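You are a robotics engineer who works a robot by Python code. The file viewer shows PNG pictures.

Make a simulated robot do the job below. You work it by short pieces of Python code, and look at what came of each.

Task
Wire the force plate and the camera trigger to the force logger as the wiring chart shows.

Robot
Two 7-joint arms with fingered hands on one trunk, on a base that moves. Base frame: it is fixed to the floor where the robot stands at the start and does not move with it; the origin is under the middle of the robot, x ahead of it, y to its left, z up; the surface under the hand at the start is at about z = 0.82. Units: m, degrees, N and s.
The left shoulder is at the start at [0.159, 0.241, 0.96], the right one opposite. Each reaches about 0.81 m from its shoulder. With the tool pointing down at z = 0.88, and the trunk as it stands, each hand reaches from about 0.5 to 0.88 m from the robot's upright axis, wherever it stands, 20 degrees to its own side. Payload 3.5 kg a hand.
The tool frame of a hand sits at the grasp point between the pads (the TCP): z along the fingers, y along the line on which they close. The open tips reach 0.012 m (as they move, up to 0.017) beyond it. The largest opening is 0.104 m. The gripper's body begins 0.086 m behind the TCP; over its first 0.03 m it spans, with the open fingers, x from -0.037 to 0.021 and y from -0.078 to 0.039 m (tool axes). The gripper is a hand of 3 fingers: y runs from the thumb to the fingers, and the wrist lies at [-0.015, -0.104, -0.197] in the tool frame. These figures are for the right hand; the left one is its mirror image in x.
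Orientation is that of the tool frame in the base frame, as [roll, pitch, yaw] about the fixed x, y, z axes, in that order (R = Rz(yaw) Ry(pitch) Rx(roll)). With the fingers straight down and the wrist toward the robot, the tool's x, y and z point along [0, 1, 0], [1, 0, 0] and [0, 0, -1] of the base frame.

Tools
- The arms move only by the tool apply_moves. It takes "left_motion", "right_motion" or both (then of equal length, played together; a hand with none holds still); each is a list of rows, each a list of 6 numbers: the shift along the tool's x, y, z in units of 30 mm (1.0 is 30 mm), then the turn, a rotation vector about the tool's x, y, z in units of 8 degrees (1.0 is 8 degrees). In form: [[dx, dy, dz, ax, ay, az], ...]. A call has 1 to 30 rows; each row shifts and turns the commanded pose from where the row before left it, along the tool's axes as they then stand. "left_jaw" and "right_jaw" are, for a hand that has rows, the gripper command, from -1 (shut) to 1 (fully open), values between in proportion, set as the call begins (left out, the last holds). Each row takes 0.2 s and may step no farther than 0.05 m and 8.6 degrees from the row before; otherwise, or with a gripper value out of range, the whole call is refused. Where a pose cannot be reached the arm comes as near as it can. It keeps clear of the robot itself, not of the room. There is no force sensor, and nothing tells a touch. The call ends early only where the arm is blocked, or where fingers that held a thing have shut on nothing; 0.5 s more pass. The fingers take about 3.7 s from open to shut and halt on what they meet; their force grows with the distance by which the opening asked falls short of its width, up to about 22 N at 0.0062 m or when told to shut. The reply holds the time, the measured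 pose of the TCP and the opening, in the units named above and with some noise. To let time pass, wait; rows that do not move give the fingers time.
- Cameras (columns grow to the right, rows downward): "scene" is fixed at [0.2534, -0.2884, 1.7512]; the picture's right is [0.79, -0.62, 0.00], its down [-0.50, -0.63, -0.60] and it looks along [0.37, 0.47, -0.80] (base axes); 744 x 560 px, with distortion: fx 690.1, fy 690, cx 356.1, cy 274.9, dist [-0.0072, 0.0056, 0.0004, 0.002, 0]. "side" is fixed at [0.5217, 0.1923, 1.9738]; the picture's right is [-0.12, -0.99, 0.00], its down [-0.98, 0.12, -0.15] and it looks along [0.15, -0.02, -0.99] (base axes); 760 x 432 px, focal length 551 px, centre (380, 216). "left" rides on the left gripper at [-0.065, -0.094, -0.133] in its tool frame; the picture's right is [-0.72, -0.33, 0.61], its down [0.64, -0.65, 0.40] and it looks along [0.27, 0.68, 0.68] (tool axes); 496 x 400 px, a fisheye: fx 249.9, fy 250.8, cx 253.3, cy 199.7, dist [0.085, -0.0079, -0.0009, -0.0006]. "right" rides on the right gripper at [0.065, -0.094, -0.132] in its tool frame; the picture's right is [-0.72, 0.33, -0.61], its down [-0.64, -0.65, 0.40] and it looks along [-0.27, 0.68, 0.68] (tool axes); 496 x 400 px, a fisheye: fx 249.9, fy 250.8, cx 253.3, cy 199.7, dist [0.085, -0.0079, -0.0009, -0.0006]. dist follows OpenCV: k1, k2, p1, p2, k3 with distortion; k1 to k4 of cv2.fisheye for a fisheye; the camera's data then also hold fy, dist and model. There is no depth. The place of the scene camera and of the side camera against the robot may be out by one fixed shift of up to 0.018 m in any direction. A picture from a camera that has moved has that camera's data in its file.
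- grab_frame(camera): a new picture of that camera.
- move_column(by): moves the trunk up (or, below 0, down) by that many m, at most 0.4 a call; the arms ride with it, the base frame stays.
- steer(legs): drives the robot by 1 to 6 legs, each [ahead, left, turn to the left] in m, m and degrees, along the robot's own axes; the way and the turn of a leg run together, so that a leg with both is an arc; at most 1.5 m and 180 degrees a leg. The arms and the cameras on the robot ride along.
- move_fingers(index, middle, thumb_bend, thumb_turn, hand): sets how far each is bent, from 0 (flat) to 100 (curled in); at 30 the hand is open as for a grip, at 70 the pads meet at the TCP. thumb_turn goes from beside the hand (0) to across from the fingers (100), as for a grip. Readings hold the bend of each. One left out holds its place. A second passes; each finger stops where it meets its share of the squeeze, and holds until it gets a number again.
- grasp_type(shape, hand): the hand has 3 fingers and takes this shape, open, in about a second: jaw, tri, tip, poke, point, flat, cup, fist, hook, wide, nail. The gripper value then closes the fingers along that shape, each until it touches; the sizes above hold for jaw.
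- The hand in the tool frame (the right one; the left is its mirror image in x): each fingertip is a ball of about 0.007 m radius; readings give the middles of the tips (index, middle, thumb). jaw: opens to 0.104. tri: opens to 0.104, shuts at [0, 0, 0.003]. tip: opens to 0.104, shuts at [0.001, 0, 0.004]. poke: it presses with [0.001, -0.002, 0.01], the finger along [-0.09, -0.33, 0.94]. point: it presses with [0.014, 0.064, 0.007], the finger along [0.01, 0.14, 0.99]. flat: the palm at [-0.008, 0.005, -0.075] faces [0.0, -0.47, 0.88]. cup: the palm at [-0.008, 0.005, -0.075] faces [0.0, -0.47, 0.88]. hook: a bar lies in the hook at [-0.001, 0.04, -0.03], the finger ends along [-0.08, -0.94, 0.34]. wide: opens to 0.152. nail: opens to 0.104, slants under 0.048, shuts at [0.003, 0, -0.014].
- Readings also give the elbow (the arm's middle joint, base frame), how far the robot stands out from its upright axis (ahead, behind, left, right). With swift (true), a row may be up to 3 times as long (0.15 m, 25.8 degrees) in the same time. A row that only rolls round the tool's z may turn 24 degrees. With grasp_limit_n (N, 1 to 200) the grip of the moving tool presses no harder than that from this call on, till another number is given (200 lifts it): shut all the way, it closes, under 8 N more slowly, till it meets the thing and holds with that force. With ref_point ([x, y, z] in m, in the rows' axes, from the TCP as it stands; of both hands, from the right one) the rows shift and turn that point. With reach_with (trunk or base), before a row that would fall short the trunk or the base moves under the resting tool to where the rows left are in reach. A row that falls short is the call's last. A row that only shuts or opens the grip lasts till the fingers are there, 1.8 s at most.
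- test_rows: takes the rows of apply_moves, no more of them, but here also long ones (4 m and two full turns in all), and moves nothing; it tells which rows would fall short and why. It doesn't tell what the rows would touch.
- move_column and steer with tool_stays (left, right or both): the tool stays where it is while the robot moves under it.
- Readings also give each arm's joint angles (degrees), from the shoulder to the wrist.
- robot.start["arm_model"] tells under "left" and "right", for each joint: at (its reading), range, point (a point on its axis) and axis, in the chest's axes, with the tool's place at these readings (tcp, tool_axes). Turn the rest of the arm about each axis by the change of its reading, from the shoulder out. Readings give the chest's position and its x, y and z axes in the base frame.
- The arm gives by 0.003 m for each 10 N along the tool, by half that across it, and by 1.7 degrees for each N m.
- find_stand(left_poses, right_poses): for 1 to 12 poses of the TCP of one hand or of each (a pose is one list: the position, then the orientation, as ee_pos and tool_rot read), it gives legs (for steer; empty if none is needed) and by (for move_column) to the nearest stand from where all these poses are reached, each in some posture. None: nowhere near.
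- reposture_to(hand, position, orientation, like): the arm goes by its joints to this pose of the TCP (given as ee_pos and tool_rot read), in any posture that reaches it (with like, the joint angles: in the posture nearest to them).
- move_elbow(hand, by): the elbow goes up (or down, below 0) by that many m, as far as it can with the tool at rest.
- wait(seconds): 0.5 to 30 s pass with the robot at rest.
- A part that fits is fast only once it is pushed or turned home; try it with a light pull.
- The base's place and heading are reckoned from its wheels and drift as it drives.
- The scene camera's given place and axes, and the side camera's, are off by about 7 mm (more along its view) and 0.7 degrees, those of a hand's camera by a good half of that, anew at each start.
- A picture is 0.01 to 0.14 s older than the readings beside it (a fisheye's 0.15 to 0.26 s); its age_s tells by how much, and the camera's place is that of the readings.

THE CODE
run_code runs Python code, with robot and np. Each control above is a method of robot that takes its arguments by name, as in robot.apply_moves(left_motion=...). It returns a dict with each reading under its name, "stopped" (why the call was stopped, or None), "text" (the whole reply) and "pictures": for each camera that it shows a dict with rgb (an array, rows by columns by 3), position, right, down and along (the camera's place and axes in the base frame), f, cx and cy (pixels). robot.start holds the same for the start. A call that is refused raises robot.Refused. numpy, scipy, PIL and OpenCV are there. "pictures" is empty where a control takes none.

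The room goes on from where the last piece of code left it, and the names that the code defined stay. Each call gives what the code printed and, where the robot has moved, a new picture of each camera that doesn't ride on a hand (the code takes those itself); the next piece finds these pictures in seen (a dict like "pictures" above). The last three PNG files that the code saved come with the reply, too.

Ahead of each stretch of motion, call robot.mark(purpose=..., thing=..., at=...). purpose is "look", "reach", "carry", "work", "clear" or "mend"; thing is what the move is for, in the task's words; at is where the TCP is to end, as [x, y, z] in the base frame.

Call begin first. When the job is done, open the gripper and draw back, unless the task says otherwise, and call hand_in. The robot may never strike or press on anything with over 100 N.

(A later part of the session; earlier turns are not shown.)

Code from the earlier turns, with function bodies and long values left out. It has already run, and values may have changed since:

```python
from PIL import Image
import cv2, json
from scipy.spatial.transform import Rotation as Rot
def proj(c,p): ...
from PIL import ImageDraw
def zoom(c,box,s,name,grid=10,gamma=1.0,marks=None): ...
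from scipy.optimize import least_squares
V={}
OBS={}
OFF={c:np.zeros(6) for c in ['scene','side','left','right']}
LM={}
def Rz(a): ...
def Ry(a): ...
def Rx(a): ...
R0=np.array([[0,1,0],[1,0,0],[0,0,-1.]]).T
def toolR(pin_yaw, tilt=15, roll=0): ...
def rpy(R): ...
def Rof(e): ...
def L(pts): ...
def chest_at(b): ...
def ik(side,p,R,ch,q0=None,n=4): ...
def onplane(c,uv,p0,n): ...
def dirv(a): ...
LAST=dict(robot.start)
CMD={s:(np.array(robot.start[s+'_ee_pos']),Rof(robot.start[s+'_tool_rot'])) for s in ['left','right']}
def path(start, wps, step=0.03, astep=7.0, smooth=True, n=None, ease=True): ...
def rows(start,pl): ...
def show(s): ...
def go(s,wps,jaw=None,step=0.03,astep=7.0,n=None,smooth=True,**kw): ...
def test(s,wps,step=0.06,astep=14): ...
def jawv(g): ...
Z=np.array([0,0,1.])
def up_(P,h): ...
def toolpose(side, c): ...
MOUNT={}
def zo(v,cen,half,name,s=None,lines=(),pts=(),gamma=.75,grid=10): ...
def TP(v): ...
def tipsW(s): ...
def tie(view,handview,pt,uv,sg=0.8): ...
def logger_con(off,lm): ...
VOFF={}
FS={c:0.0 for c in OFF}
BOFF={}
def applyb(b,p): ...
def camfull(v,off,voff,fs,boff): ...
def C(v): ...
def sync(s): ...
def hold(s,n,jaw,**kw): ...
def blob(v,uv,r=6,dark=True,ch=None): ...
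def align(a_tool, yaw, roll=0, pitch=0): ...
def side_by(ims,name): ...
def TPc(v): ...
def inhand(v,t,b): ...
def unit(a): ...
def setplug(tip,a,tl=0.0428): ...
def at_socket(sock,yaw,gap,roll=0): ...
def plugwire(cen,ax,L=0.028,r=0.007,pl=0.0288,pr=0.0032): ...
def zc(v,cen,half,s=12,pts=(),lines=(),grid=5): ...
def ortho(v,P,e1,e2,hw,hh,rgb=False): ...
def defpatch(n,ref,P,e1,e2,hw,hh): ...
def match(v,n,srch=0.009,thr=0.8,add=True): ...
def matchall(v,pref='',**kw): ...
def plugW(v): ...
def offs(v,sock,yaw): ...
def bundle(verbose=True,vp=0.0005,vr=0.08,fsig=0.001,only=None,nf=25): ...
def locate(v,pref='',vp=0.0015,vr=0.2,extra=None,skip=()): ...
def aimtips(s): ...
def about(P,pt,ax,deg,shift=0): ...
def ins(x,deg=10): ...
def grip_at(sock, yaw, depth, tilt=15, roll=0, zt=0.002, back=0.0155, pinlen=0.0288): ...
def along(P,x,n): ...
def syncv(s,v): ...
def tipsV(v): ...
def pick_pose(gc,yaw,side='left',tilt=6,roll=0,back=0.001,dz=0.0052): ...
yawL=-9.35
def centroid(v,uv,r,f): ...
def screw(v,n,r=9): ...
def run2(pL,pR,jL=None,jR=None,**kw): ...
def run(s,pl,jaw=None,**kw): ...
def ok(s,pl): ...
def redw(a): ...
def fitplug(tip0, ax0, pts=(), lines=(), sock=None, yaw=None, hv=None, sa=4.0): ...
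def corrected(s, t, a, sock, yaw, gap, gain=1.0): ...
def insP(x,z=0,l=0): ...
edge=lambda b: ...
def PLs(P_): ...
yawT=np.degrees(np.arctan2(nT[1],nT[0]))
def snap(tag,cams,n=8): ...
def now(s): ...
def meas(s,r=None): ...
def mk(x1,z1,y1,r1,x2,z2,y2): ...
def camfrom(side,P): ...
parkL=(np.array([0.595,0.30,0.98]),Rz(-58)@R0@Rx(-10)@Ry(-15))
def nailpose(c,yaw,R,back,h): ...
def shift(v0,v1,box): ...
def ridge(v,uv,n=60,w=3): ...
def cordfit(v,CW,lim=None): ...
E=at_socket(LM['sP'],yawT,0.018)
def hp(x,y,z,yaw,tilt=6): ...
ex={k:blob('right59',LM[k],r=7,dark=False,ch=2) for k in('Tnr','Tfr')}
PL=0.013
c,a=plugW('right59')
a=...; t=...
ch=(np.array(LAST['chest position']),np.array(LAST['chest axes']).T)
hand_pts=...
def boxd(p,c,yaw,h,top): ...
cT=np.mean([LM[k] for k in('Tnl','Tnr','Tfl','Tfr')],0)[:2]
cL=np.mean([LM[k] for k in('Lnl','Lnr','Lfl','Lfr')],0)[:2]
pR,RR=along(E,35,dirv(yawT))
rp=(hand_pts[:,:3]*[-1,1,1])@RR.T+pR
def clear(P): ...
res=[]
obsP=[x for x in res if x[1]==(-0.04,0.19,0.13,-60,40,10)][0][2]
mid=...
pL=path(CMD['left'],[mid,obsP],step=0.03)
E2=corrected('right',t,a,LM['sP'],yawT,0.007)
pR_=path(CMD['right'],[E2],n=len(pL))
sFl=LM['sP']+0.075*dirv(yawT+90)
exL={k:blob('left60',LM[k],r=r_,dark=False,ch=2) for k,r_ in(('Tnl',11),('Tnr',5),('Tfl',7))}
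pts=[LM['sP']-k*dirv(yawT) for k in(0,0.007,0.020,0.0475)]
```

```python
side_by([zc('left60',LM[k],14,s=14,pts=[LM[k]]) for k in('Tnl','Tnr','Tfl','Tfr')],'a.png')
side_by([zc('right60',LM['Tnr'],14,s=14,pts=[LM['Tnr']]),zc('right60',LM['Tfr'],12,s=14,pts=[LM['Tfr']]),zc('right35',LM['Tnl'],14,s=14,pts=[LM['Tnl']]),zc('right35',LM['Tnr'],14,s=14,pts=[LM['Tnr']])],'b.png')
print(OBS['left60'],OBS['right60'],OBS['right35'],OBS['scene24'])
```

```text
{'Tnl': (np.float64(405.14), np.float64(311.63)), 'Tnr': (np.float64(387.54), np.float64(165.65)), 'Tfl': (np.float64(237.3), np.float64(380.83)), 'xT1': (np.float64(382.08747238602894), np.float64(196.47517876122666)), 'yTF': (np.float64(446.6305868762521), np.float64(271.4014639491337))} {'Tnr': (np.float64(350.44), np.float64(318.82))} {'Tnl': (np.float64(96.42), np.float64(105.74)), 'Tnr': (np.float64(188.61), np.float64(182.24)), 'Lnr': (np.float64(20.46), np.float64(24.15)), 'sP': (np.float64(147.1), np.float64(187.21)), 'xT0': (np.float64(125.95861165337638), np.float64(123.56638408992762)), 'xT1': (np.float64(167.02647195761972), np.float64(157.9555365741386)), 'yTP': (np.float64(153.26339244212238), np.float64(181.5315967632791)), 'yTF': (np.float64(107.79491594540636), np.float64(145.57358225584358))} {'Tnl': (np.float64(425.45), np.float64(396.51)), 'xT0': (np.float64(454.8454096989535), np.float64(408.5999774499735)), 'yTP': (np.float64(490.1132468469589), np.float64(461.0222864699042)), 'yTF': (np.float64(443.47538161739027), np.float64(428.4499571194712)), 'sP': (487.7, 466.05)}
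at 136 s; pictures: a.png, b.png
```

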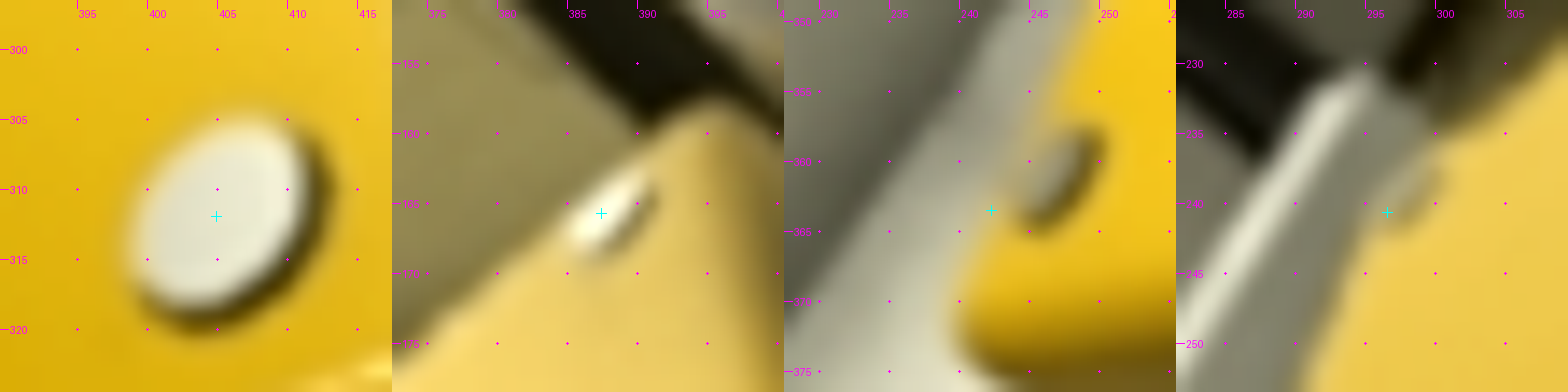

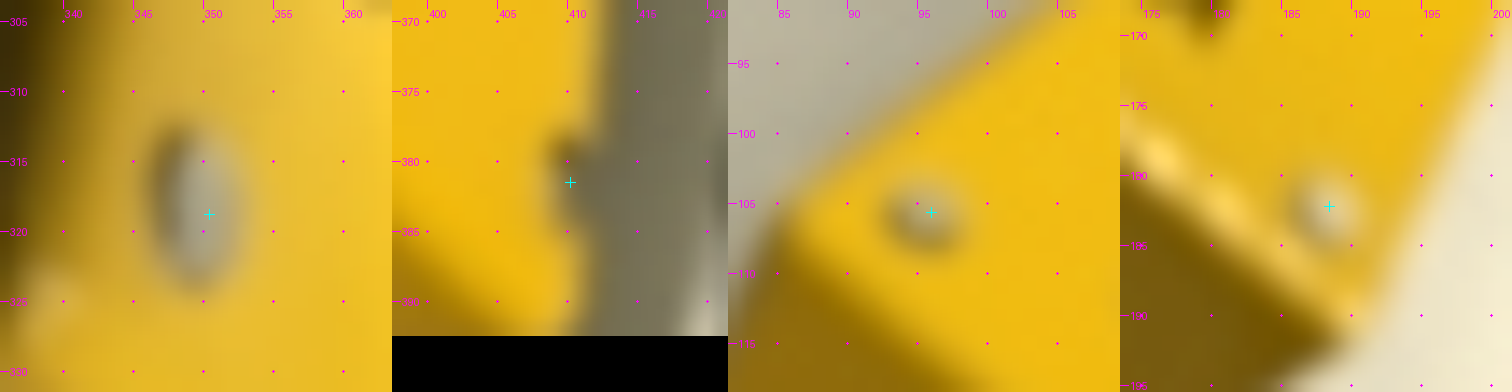

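```python
OBS['left60'].update(Tnl=(405.1,311.7),Tnr=(387.6,165.5),Tfl=(245.9,361.0),Tfr=(297.4,238.9)); exL={k:OBS['left60'][k] for k in('Tnl','Tnr','Tfl','Tfr')}
VOFF.pop('left60'); locate('left60','xT,yTF',extra=exL)
OBS['left60']['sFl']=(463.1,294.4); OBS['right35']['sFl']=(99.9,150.2); OBS['scene24']['sFl']=(438.8,431.5); OBS['right60']=dict(Tnr=(350.5,318.6),Tfr=(410.7,381.8))
keys=['Tnl','Tnr','Tfl','Tfr','sP','sFl','yTP','yTF']
def trigpts(x):
    n=dirv(x[3]); l=dirv(x[3]+90); o=x[:3]*1e-3; w,dp,s,f,h,yl,yr,yh1,yh2=x[4:13]*1e-3
    return dict(Tnl=o+w*l,Tnr=o-w*l,Tfl=o+w*l+dp*n,Tfr=o-w*l+dp*n,sP=o-s*l-f*n-h*Z,sFl=o+s*l-f*n-h*Z,yTP=o-yr*l-f*n-yh1*Z,yTF=o+yl*l-f*n-yh2*Z)
vs=[v for v in OBS if sum(k in OBS[v] for k in keys)>=2]; print(vs)
x0=np.r_[(LM['Tnl']+LM['Tnr'])*500,yawT,75,130,40,10,49,32,42,31,31]
base={v:VOFF.get(v,np.zeros(6)).copy() for v in vs}; base['left60']=np.zeros(6); base['right60']=np.zeros(6)
def f(x):
    P=trigpts(x); r=[]
    for i,v in enumerate(vs):
        y=x[13+6*i:19+6*i]; c=camfull(v,OFF,{v:base[v]+y*1e-3},FS,BOFF); ks=[k for k in keys if k in OBS[v]]
        r+=[((proj(c,[P[k] for k in ks])-[OBS[v][k] for k in ks])/0.25).ravel(),y/(np.array([1.5]*3+[4]*3) if v[-2:]=='60' else np.array([.5]*3+[1]*3) if V[v][0] in('left','right') else .15)]
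    return np.concatenate(r)
s=least_squares(f,np.r_[x0,np.zeros(6*len(vs))]); print(s.cost,np.round(s.x[:13],1),np.round(np.sqrt(np.diag(np.linalg.inv(s.jac.T@s.jac)))[:13],1))
P=trigpts(s.x); print({k:np.round((P[k]-LM[k])*1e3,1).tolist() for k in keys if k in LM})
LM.update(P)
for i,v in enumerate(vs):
    if V[v][0] in('left','right'): VOFF[v]=base[v]+s.x[13+6*i:19+6*i]*1e-3
    print(v,np.round(s.x[13+6*i:19+6*i],1),{k:round(float(np.linalg.norm(proj(C(v),LM[k])-OBS[v][k])),1) for k in keys if k in OBS[v]})
def silh(v,t,a,L=0.0275,r=0.0053,pl=0.013,pr=0.00175):
    c=C(v); n=unit(np.cross(a,t-c['position'])); W=plugwire(t-(pl+L/2)*a,a,L=L,r=r,pl=pl,pr=pr)
    return W+[np.array([t-pl*a+k*r*n,t-(pl+L)*a+k*r*n]) for k in(-1,1)]+[np.array([t+k*pr*n,t-pl*a+k*pr*n]) for k in(-1,1)]
def show4(tag,t,a,sock,name='a.png',name2='b.png'):
    side_by([zo('left'+tag,t-0.012*a,22,None,s=18,pts=[sock],lines=silh('left'+tag,t,a),gamma=.9,grid=5),zc('side'+tag,t-0.01*a,16,s=24,pts=[sock],lines=silh('side'+tag,t,a))],name)
    side_by([zo('right'+tag,t-0.028*a,33,None,s=12,pts=[sock],lines=silh('right'+tag,t,a),grid=5),zc('scene'+tag,t-0.03*a,20,s=18,pts=[sock],lines=silh('scene'+tag,t,a))],name2)
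show4('60',LM['sP']-0.0055*dirv(yawT),dirv(yawT),LM['sP'])
```

```text
left60 ['Tnl', 'Tnr', 'Tfl', 'Tfr', 'xT1', 'yTF'] cost 7.7 fit-reported [-0.2  1.6  0. ] [-0.27  0.5  -0.04]
['side0', 'scene0', 'left0', 'right0', 'scene24', 'right35', 'left36', 'right47', 'left60', 'right60']
20.11289671204362 [593.7 -94.8 900.1  13.5  75.1 130.   40.1  10.3  49.4  34.9  40.3  31.1  31.2] [0.2 0.2 0.4 0.1 0.1 0.2 0.1 0.1 0.3 0.2 0.2 0.4 0.3]
{'Tnl': [-0.1, 0.1, -0.2], 'Tnr': [0.0, -0.1, -0.2], 'Tfl': [0.2, -0.1, -0.2], 'Tfr': [0.1, 0.2, -0.3], 'sP': [0.6, 0.2, -0.3], 'yTP': [-0.2, 0.1, 0.2], 'yTF': [-0.1, 0.2, -0.2]}
side0 [ 0.  0. -0. -0.  0.  0.] {'Tnl': 0.1, 'Tnr': 0.1, 'Tfl': 0.3, 'Tfr': 0.0}
scene0 [ 0. -0. -0.  0.  0. -0.] {'Tnr': 0.1, 'Tfl': 0.3, 'Tfr': 0.1}
left0 [-0.1  0.1 -0.1  0.1  0.4 -0. ] {'Tnl': 0.3, 'Tnr': 0.5, 'Tfl': 0.2, 'Tfr': 0.1}
right0 [-0.1 -0.   0.3  0.1  0.1  0.2] {'Tnl': 0.2, 'Tnr': 0.1, 'Tfl': 0.3, 'Tfr': 0.1, 'sP': 0.4, 'yTP': 0.1, 'yTF': 0.2}
scene24 [-0.  0.  0. -0. -0.  0.] {'Tnl': 0.1, 'sP': 0.1, 'sFl': 0.2, 'yTP': 0.2, 'yTF': 0.2}
right35 [-0.1  0.  -0.   0.2  0.1 -0.3] {'Tnl': 0.4, 'Tnr': 0.2, 'sP': 0.2, 'sFl': 0.4, 'yTP': 0.1, 'yTF': 0.1}
left36 [-0.1  0.   0.1 -0.1 -0.2  0.1] {'Tfl': 0.0, 'Tfr': 0.1}
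right47 [-0.1 -0.  -0.1  0.  -0.2 -0. ] {'Tnl': 0.1, 'Tnr': 0.1, 'yTP': 0.1, 'yTF': 0.2}
left60 [-1.5 -0.2 -0.5 -4.5  8.7  0.6] {'Tnl': 0.2, 'Tnr': 0.2, 'Tfl': 0.1, 'Tfr': 0.3, 'sFl': 0.3, 'yTF': 0.4}
right60 [ 0.6  0.4  0.8  2.2 -1.6 -0.4] {'Tnr': 0.1, 'Tfr': 0.1}
at 136 s; pictures: a.png, b.png
```

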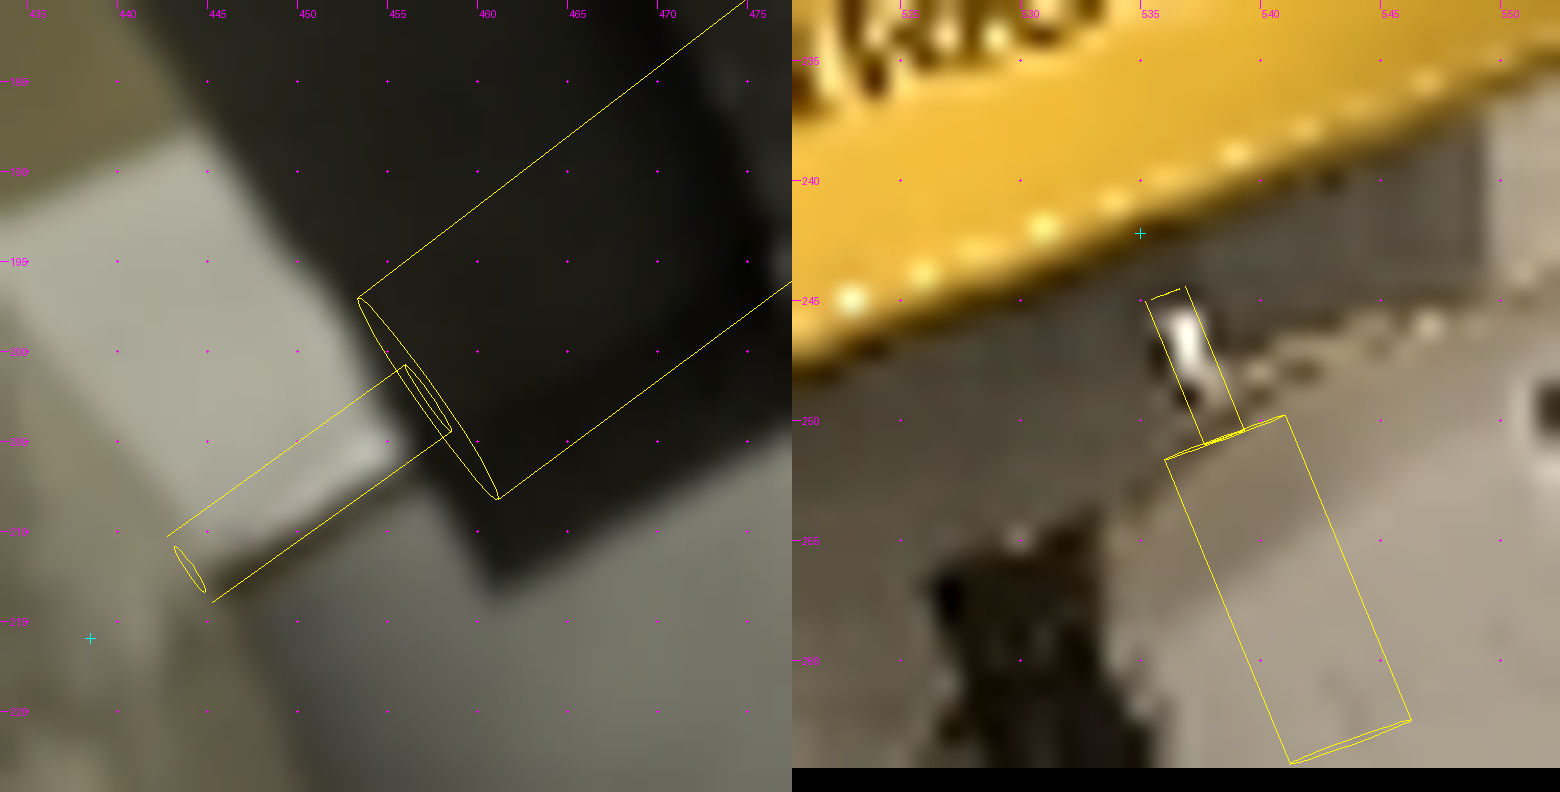

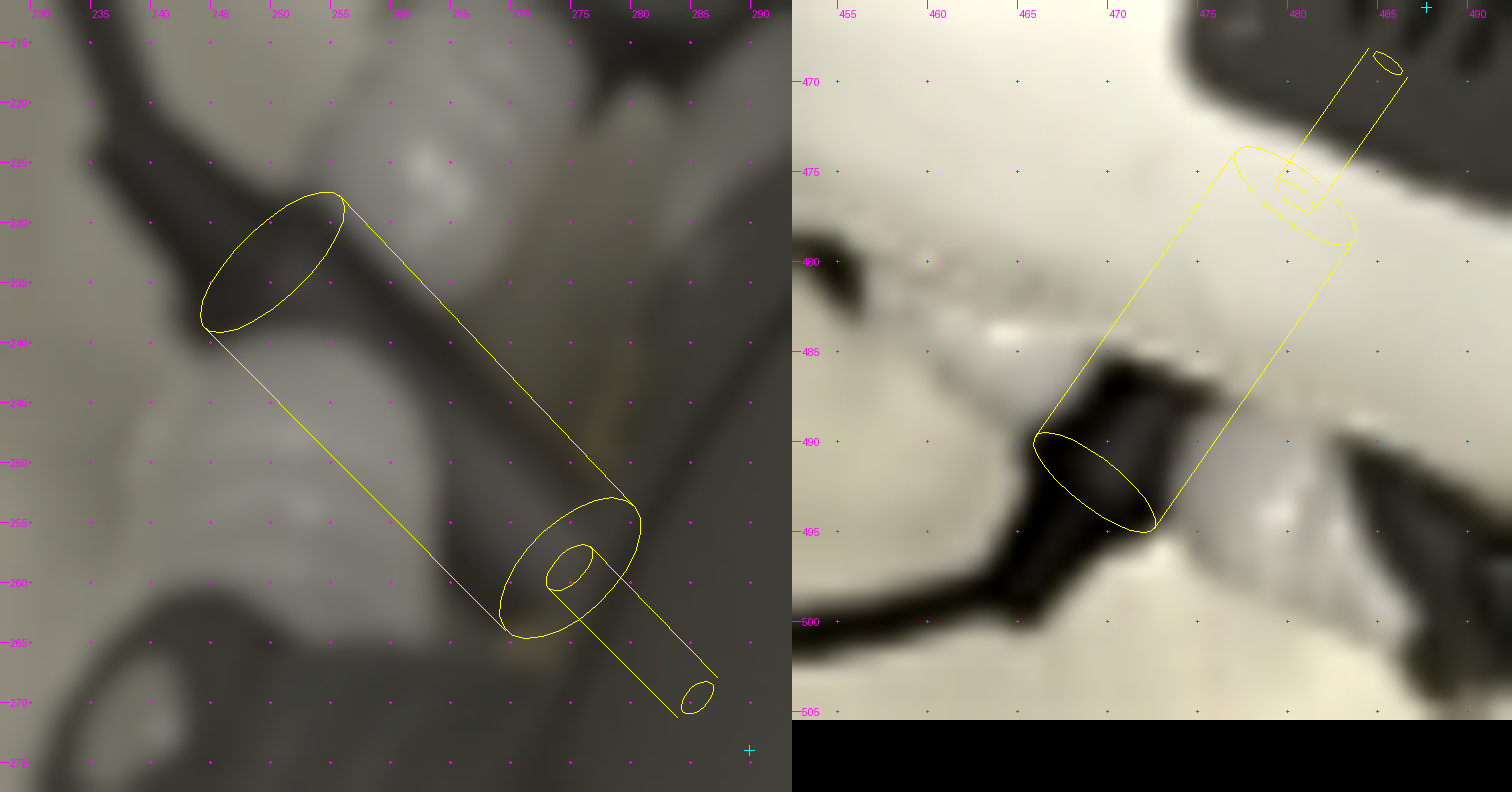

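```python
def strip(v,sock,yaw,x0=-62,x1=8,hw=11,s=16,g=0.8):
    c=C(v); a=dirv(yaw); n=unit(np.cross(a,sock-c['position'])); l=dirv(yaw+90)
    if (n[2] if abs(n[2])>.4 else n@l)<0: n=-n
    X=np.arange(x0,x1,1/s); Y=np.arange(hw,-hw,-1/s); Gd=sock+X[None,:,None]*1e-3*a+Y[:,None,None]*1e-3*n
    uv=proj(c,Gd.reshape(-1,3)).reshape(len(Y),len(X),2).astype(np.float32); im=cv2.remap(c['rgb'].astype(np.float32),uv[...,0],uv[...,1],cv2.INTER_CUBIC)
    hi=np.percentile(im,99); im=Image.fromarray((np.clip(im/hi,0,1)**g*255).astype(np.uint8)); d=ImageDraw.Draw(im)
    for x in range(x0+(-x0)%2,x1,2):
        for y in(-5.3,-1.75,1.75,5.3): d.line([(x-x0)*s-2,(hw-y)*s,(x-x0)*s+2,(hw-y)*s],fill=(0,255,255))
        d.point([(x-x0)*s,hw*s],fill=(255,0,0))
        if x%10==0: d.text(((x-x0)*s+2,2),str(x),fill=(255,0,255)); d.line([(x-x0)*s,0,(x-x0)*s,20],fill=(255,0,255))
    d.text((5,2*hw*s-14),'%s up = left %.2f, z %.2f'%(v,n@l,n[2]),fill=(255,255,0)); print(v,'up = left %.2f z %.2f'%(n@l,n[2]))
    return im
def stack(ims,name):
    o=Image.new('RGB',(max(i.size[0] for i in ims),sum(i.size[1] for i in ims))); y=0
    for i in ims: o.paste(i,(0,y)); y+=i.size[1]
    o.save(name)
stack([strip(c+'60',LM['sP'],yawT,hw=9) for c in('left','right','side','scene')],'a.png')
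```

```text
left60 up = left -0.58 z 0.82
right60 up = left 0.75 z 0.66
side60 up = left 0.96 z -0.29
scene60 up = left 1.00 z 0.08
at 136 s; pictures: a.png
```

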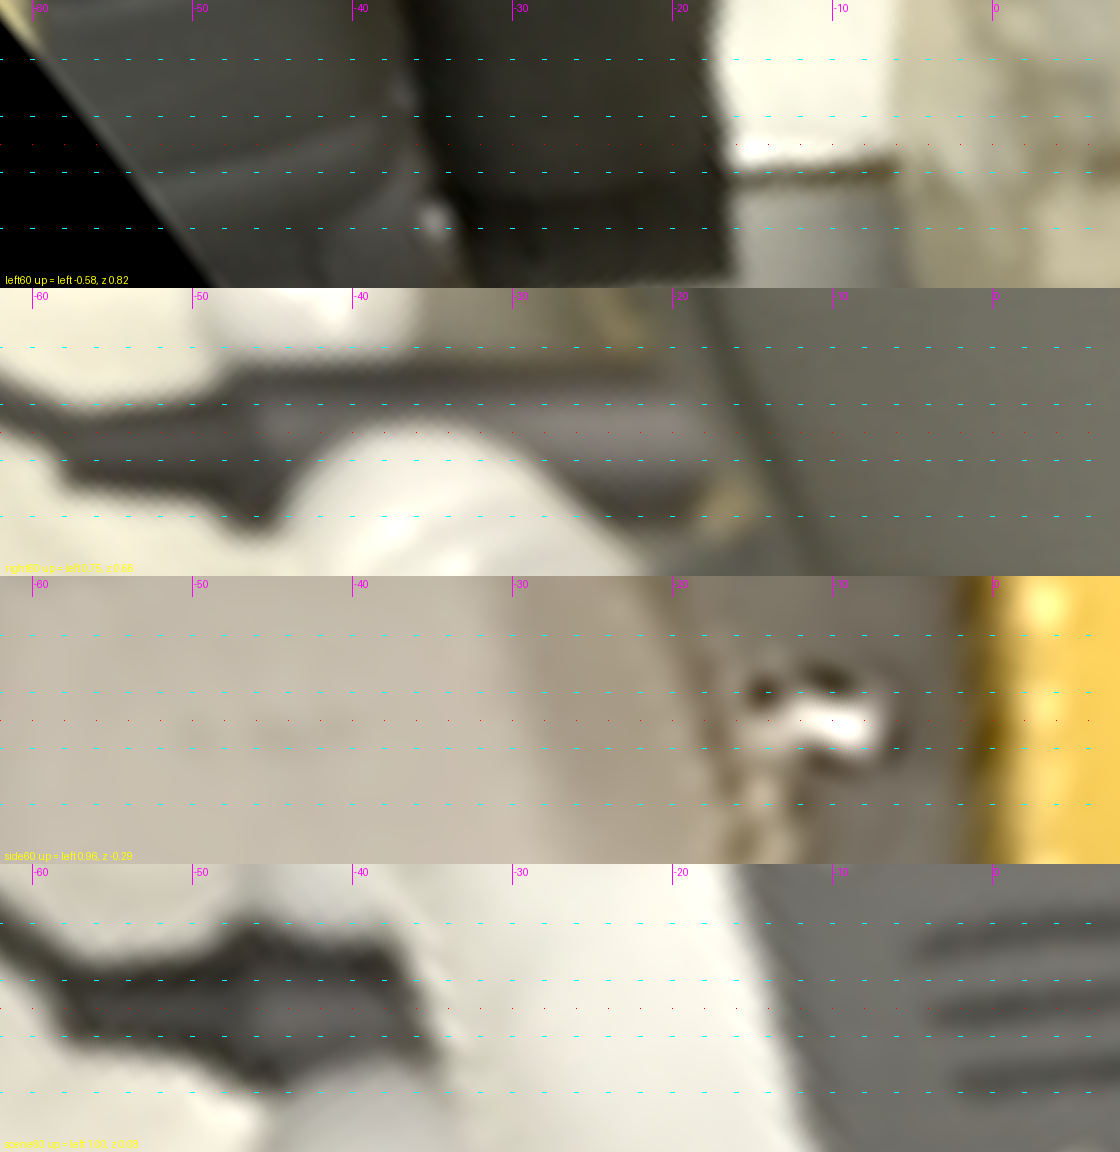

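```python
n_=dirv(yawT); t=LM['sP']-0.0058*n_-0.0007*Z; a=unit(n_+np.radians(1.9)*Z-np.radians(0.3)*dirv(yawT+90))
mouth,Rc=corrected('right',t,a,LM['sP'],yawT,0.0)
pl=[insP(-4),insP(-2.5),insP(-1),insP(0.5),insP(2),insP(3.5),insP(5),insP(5),insP(5)]
if ok('right',pl):
    robot.mark(purpose='work',thing='push the black plug into the trigger PULSE socket',at=[float(x) for x in insP(14)[0]])
    run('right',pl)
    snap('61',['scene','side','right','left'],8)
    VOFF['left61']=VOFF['left60'].copy()
    def samecam(v,ref):
        for k in('position','right','down','along'): V[v][1][k]=V[ref][1][k]
        VOFF[v]=VOFF[ref].copy()
    samecam('left61','left60'); print('left view shift',shift('left60','left61',(370,170,420,330)))
    locate('right61','none',extra={'Tnr':blob('right61',LM['Tnr'],r=7,dark=False,ch=2)})
    print('in hand',shift('right60','right61',(232,218,256,242)))
    stack([strip(c+'61',LM['sP'],yawT,hw=9) for c in('left','right','side','scene')],'a.png')
```

```text
right 9 every row is in reach
right pos [ 0.5673 -0.14    0.8404] err mm [-2.1  1.   1.5] rot err [-0.02 -0.09 -0.2 ] gap 0.0067 bend [75.0, 100.0, 50.0, 100.0] tips [[0.0031, 0.0094, -0.0141], [-0.0077, -0.0014, -0.0596], [0.0034, -0.0123, -0.0147]] q [115.6, 78.7, -78.3, 118.5, 128.0, -80.7, -61.0] elb [0.3924, -0.4185, 0.9746] chest [0.2355, 0.1007, 0.9709] t 137.9
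left view shift (-0.5, 1.26, 0.9)
right61 ['Tnr'] cost 0.2 fit-reported [-1.1  1.4 -0.5] [ 0.03 -0.03  0.  ]
in hand (-0.3, 0.28, 0.96)
left61 up = left -0.58 z 0.82
right61 up = left 0.76 z 0.65
side61 up = left 0.96 z -0.29
scene61 up = left 1.00 z 0.08
at 138 s; pictures: scene, side, a.png
```

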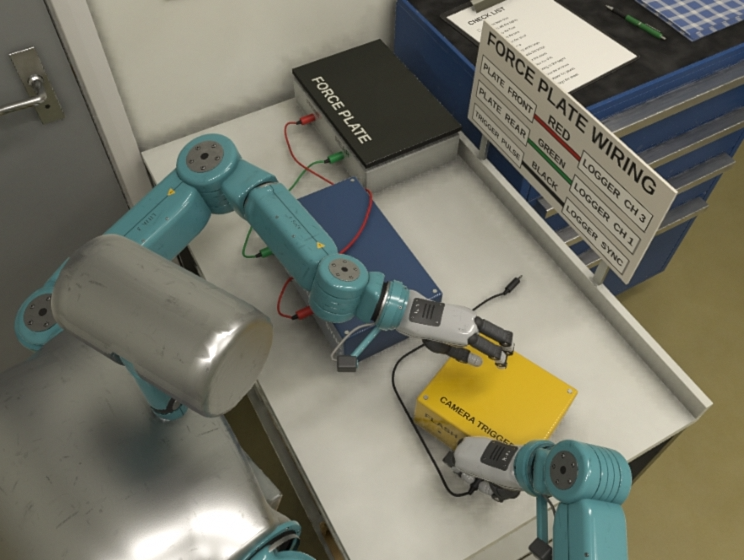

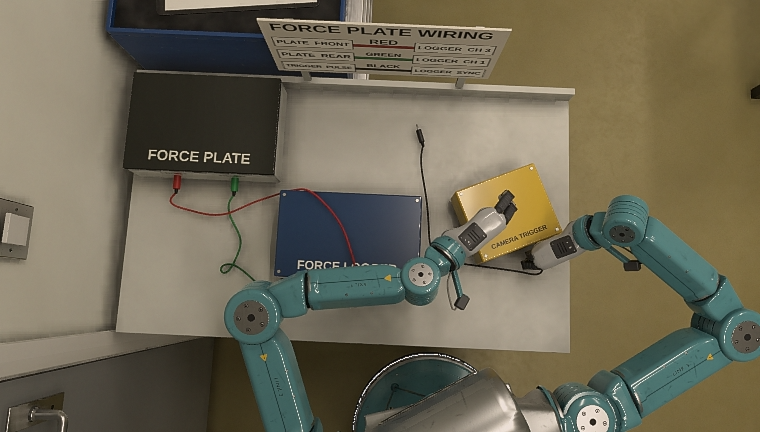

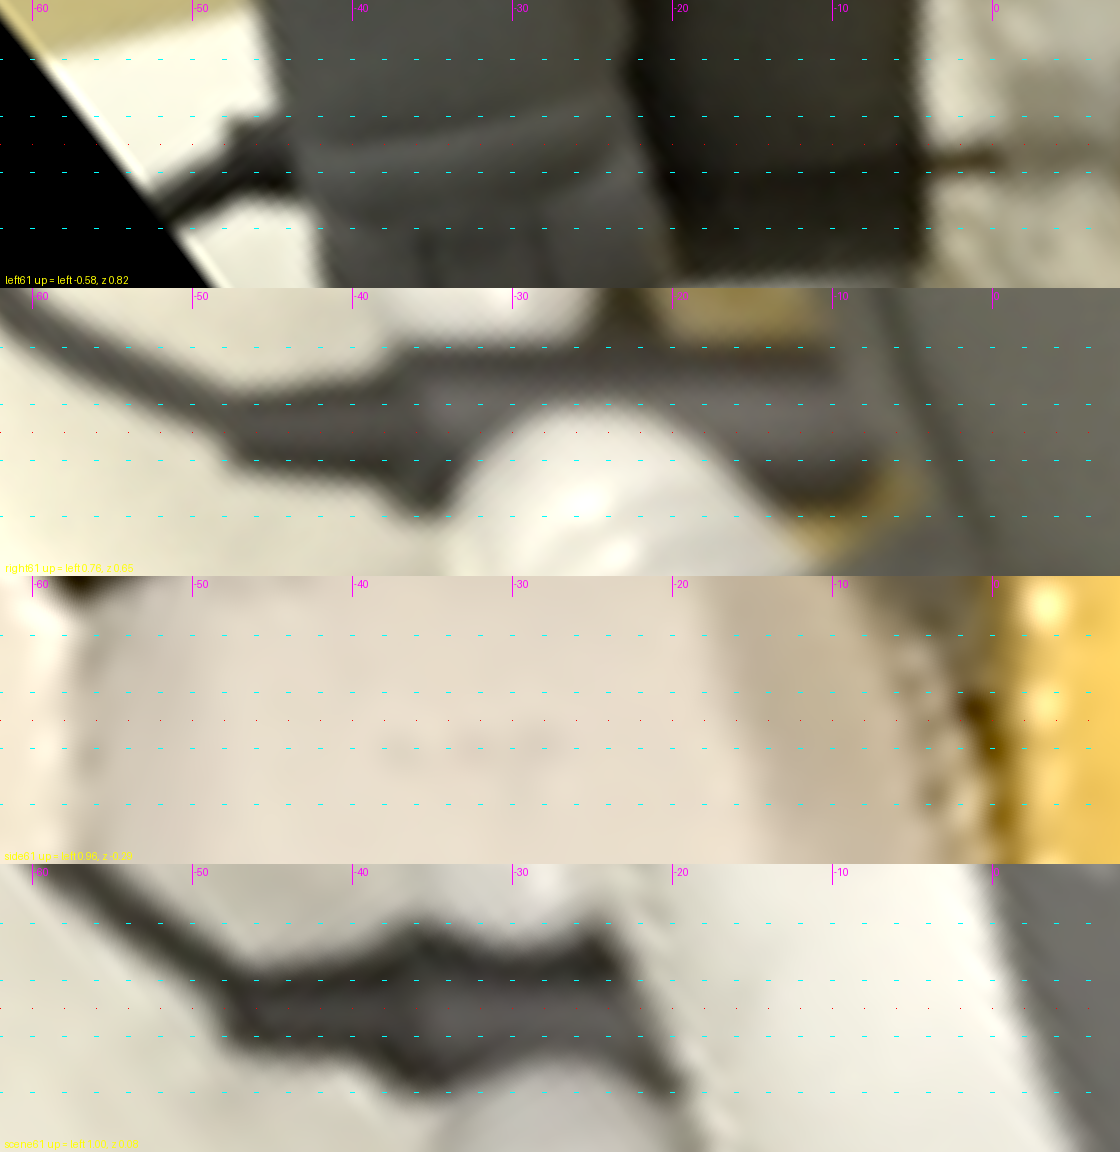

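```python
p,R=TPc('right58'); pe,Re=insP(13)
for nm,uv,xx in [('palm edge',(523,251.5),-0.022),('palm edge',(539,250.5),-0.022),('palm edge2',(513,257),-0.022),('palm side',(530,247),-0.027),('PIP',(535.5,264),-0.021),('DIP',(521.5,266.5),-0.018)]:
    q=R.T@(onplane(C('scene58'),uv,p+xx*R[:,0],R[:,0])-p); w=pe+Re@q-LM['sP']; print(nm,np.round(q,4),'at home: fwd %.1f left %.1f z %.4f'%(w@n_*1e3,w@np.cross(Z,n_)*1e3,w[2]+LM['sP'][2]))
side_by([zoom(C('left61'),[340,60,496,260],5,None),zoom(C('left59'),[310,30,380,130],10,None)],'a.png')
```

```text
palm edge [-0.022  -0.0104 -0.0859] at home: fwd 0.7 left -8.8 z 0.9260
palm edge [-0.022   0.025  -0.0662] at home: fwd -0.1 left 26.7 z 0.9065
palm edge2 [-0.022  -0.03   -0.0856] at home: fwd 1.9 left -28.4 z 0.9257
palm side [-0.027  -0.0025 -0.0956] at home: fwd 4.6 left -0.7 z 0.9361
PIP [-0.021   0.0245 -0.0335] at home: fwd 1.2 left 26.3 z 0.8738
DIP [-0.018  -0.0033 -0.0425] at home: fwd -0.8 left -1.6 z 0.8826
at 138 s; pictures: a.png
```

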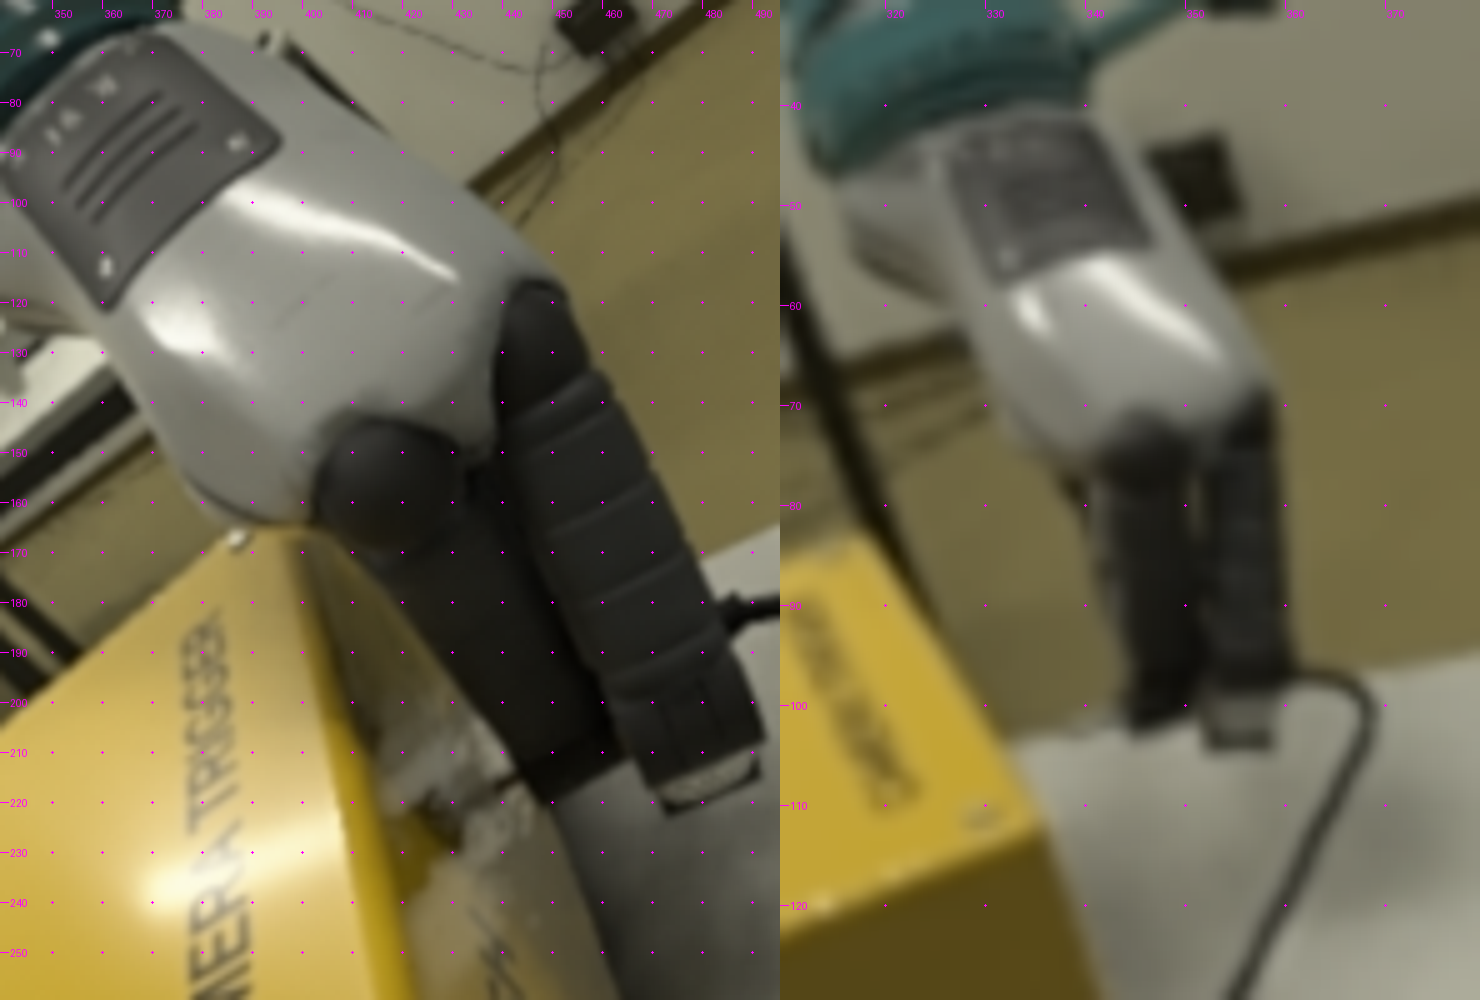

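```python
pl=[insP(x) for x in(7,9,11,13,14.5,16,16,16)]
run('right',pl)
def lookP(tag):
    snap(tag,['scene','side','right','left'],8); samecam('left'+tag,'left60')
    locate('left'+tag,'yTF,xT1',extra={k:blob('left'+tag,LM[k],r=r_,dark=False,ch=2) for k,r_ in(('Tnl',11),)},vp=0.002,vr=0.5)
    locate('right'+tag,'none',extra={'Tnr':blob('right'+tag,LM['Tnr'],r=7,dark=False,ch=2)})
    print('in hand',shift('right60','right'+tag,(232,218,256,242)),'trigger',shift('side46','side'+tag,(448,160,540,200)))
    stack([strip(c+tag,LM['sP'],yawT,hw=9) for c in('left','right','scene')],'a.png'); zoom(C('left'+tag),[340,100,496,260],5,'b.png')
lookP('62')
```

```text
right pos [ 0.5759 -0.1388  0.8401] err mm [-4.2 -0.3  1.2] rot err [-0.17  0.08  0.09] gap 0.0072 bend [75.0, 100.0, 50.0, 100.0] tips [[0.0036, 0.0091, -0.0144], [-0.0077, -0.0014, -0.0596], [0.0041, -0.0119, -0.0145]] q [115.4, 77.0, -78.1, 116.5, 127.7, -81.2, -61.2] elb [0.4015, -0.4112, 0.9719] chest [0.2351, 0.0999, 0.9704] t 139.6
left62 ['Tnl'] cost 0.1 fit-reported [-0.5  0.4 -0.4] [ 0.01  0.06 -0.04]
right62 ['Tnr'] cost 0.3 fit-reported [-0.2  1.9  1. ] [ 0.02  0.04 -0.02]
in hand (-2.39, -1.62, 0.91) trigger (0.09, -0.0, 0.6)
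left62 up = left -0.57 z 0.82
right62 up = left 0.77 z 0.64
scene62 up = left 1.00 z 0.08
at 140 s; pictures: scene, side, a.png, b.png
```

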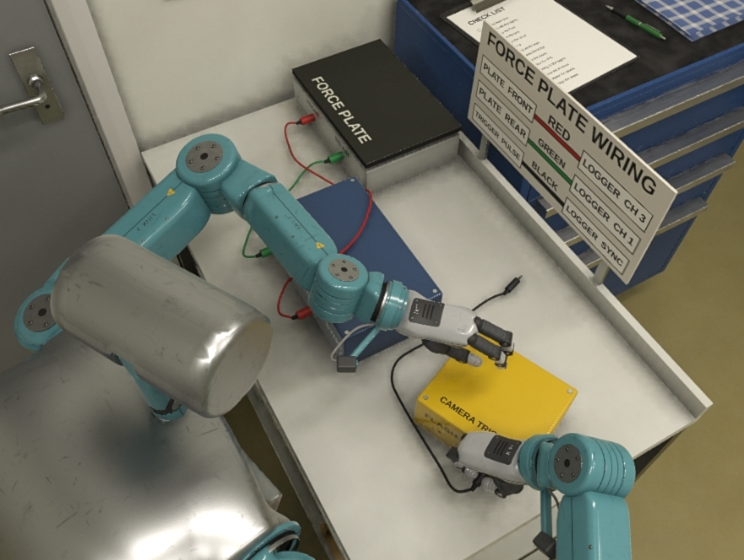

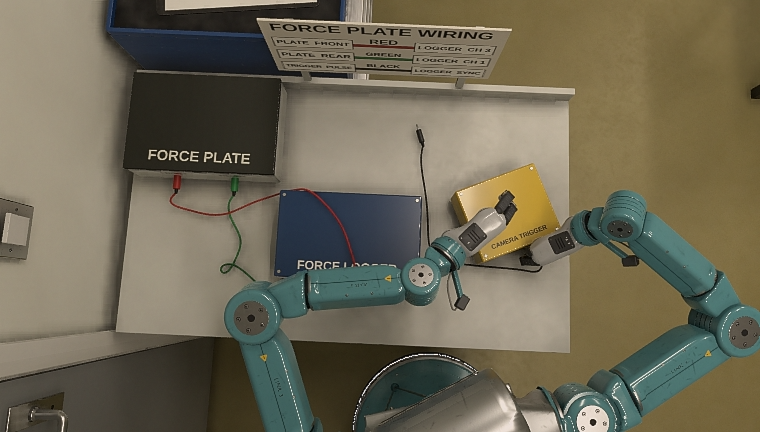

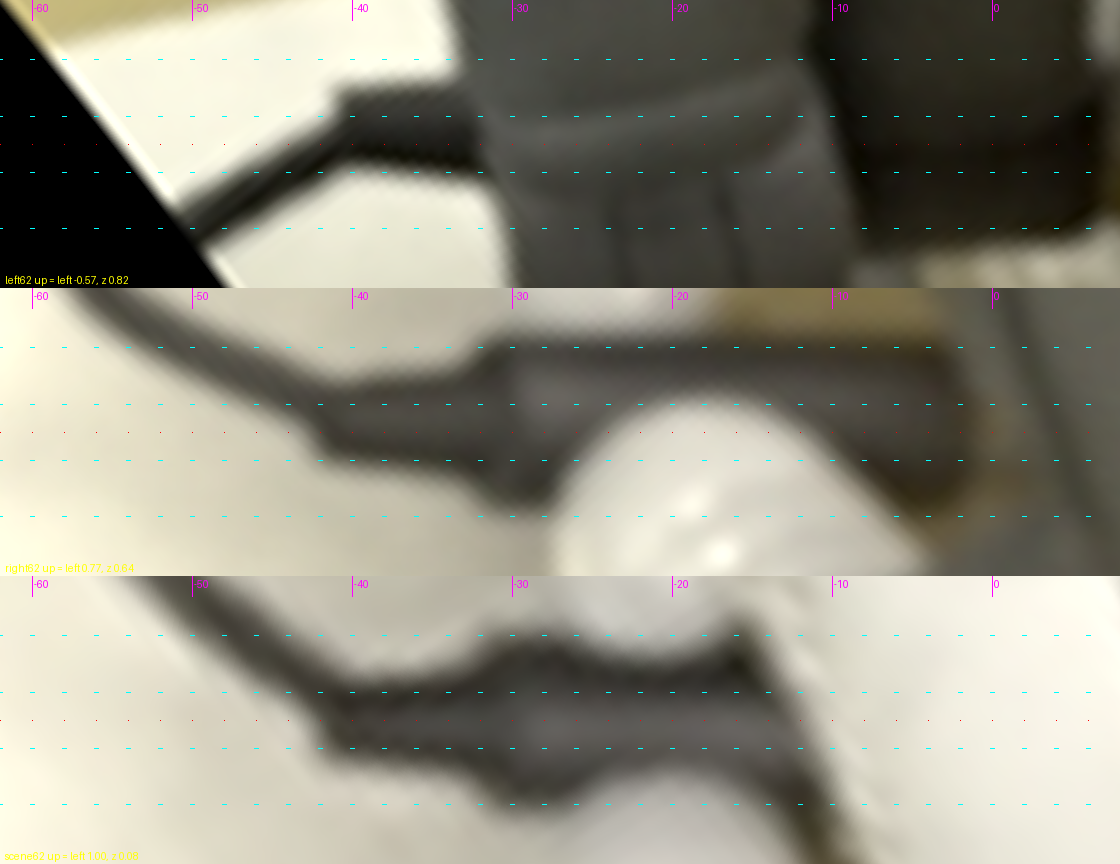

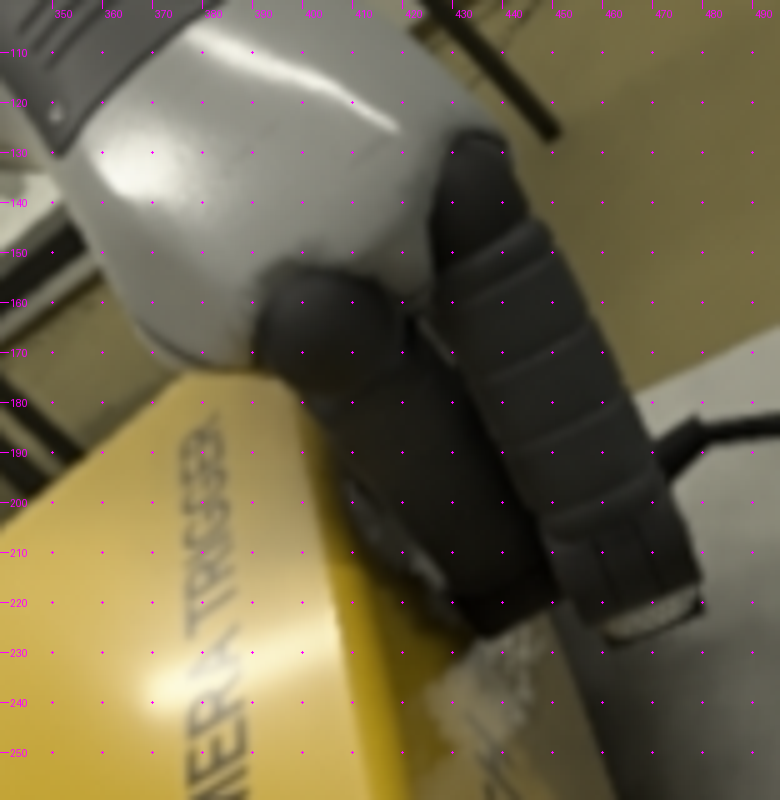

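```python
N0=insP(10.7); pt=np.array([0.0035,-0.0015,-0.0143]); pw=N0[0]+N0[1]@pt
Q=Rot.from_rotvec(-np.radians(12)*np.cross(Z,n_)).as_matrix(); R2=Q@N0[1]; print('z axis fwd',N0[1][:,2]@n_,R2[:,2]@n_)
N1=(pw-0.0028*n_-R2@pt,R2)
pl=[insP(12),N0,N0]+path(N0,[N1],n=3)+[N1]
if ok('right',pl+[along(N1,14,n_)]):
    run('right',pl,jawv(0.016))
    lookP('63')
```

```text
z axis fwd 0.06639709736494331 0.2723948056359144
right 8 every row is in reach
right pos [ 0.5749 -0.1376  0.8415] err mm [-0.1  2.1  1.4] rot err [ 0.02 -0.1  -0.03] gap 0.0163 bend [73.0, 93.0, 50.0, 100.0] tips [[0.0038, 0.0145, -0.0138], [-0.0083, -0.0035, -0.0481], [0.0025, -0.0154, -0.0154]] q [114.2, 85.1, -75.9, 125.4, 124.4, -72.1, -66.6] elb [0.3605, -0.4269, 0.9727] chest [0.2366, 0.0999, 0.9702] t 141.5
left63 ['Tnl', 'xT1'] cost 0.1 fit-reported [-0.1  1.1 -0.1] [0.09 0.15 0.07]
right63 ['Tnr'] cost 0.2 fit-reported [-0.5  1.8  0.7] [ 0.03  0.03 -0.02]
in hand (3.34, 0.62, 0.75) trigger (0.09, 0.0, 0.59)
left63 up = left -0.57 z 0.82
right63 up = left 0.72 z 0.70
scene63 up = left 1.00 z 0.08
at 142 s; pictures: scene, side, a.png, b.png
```

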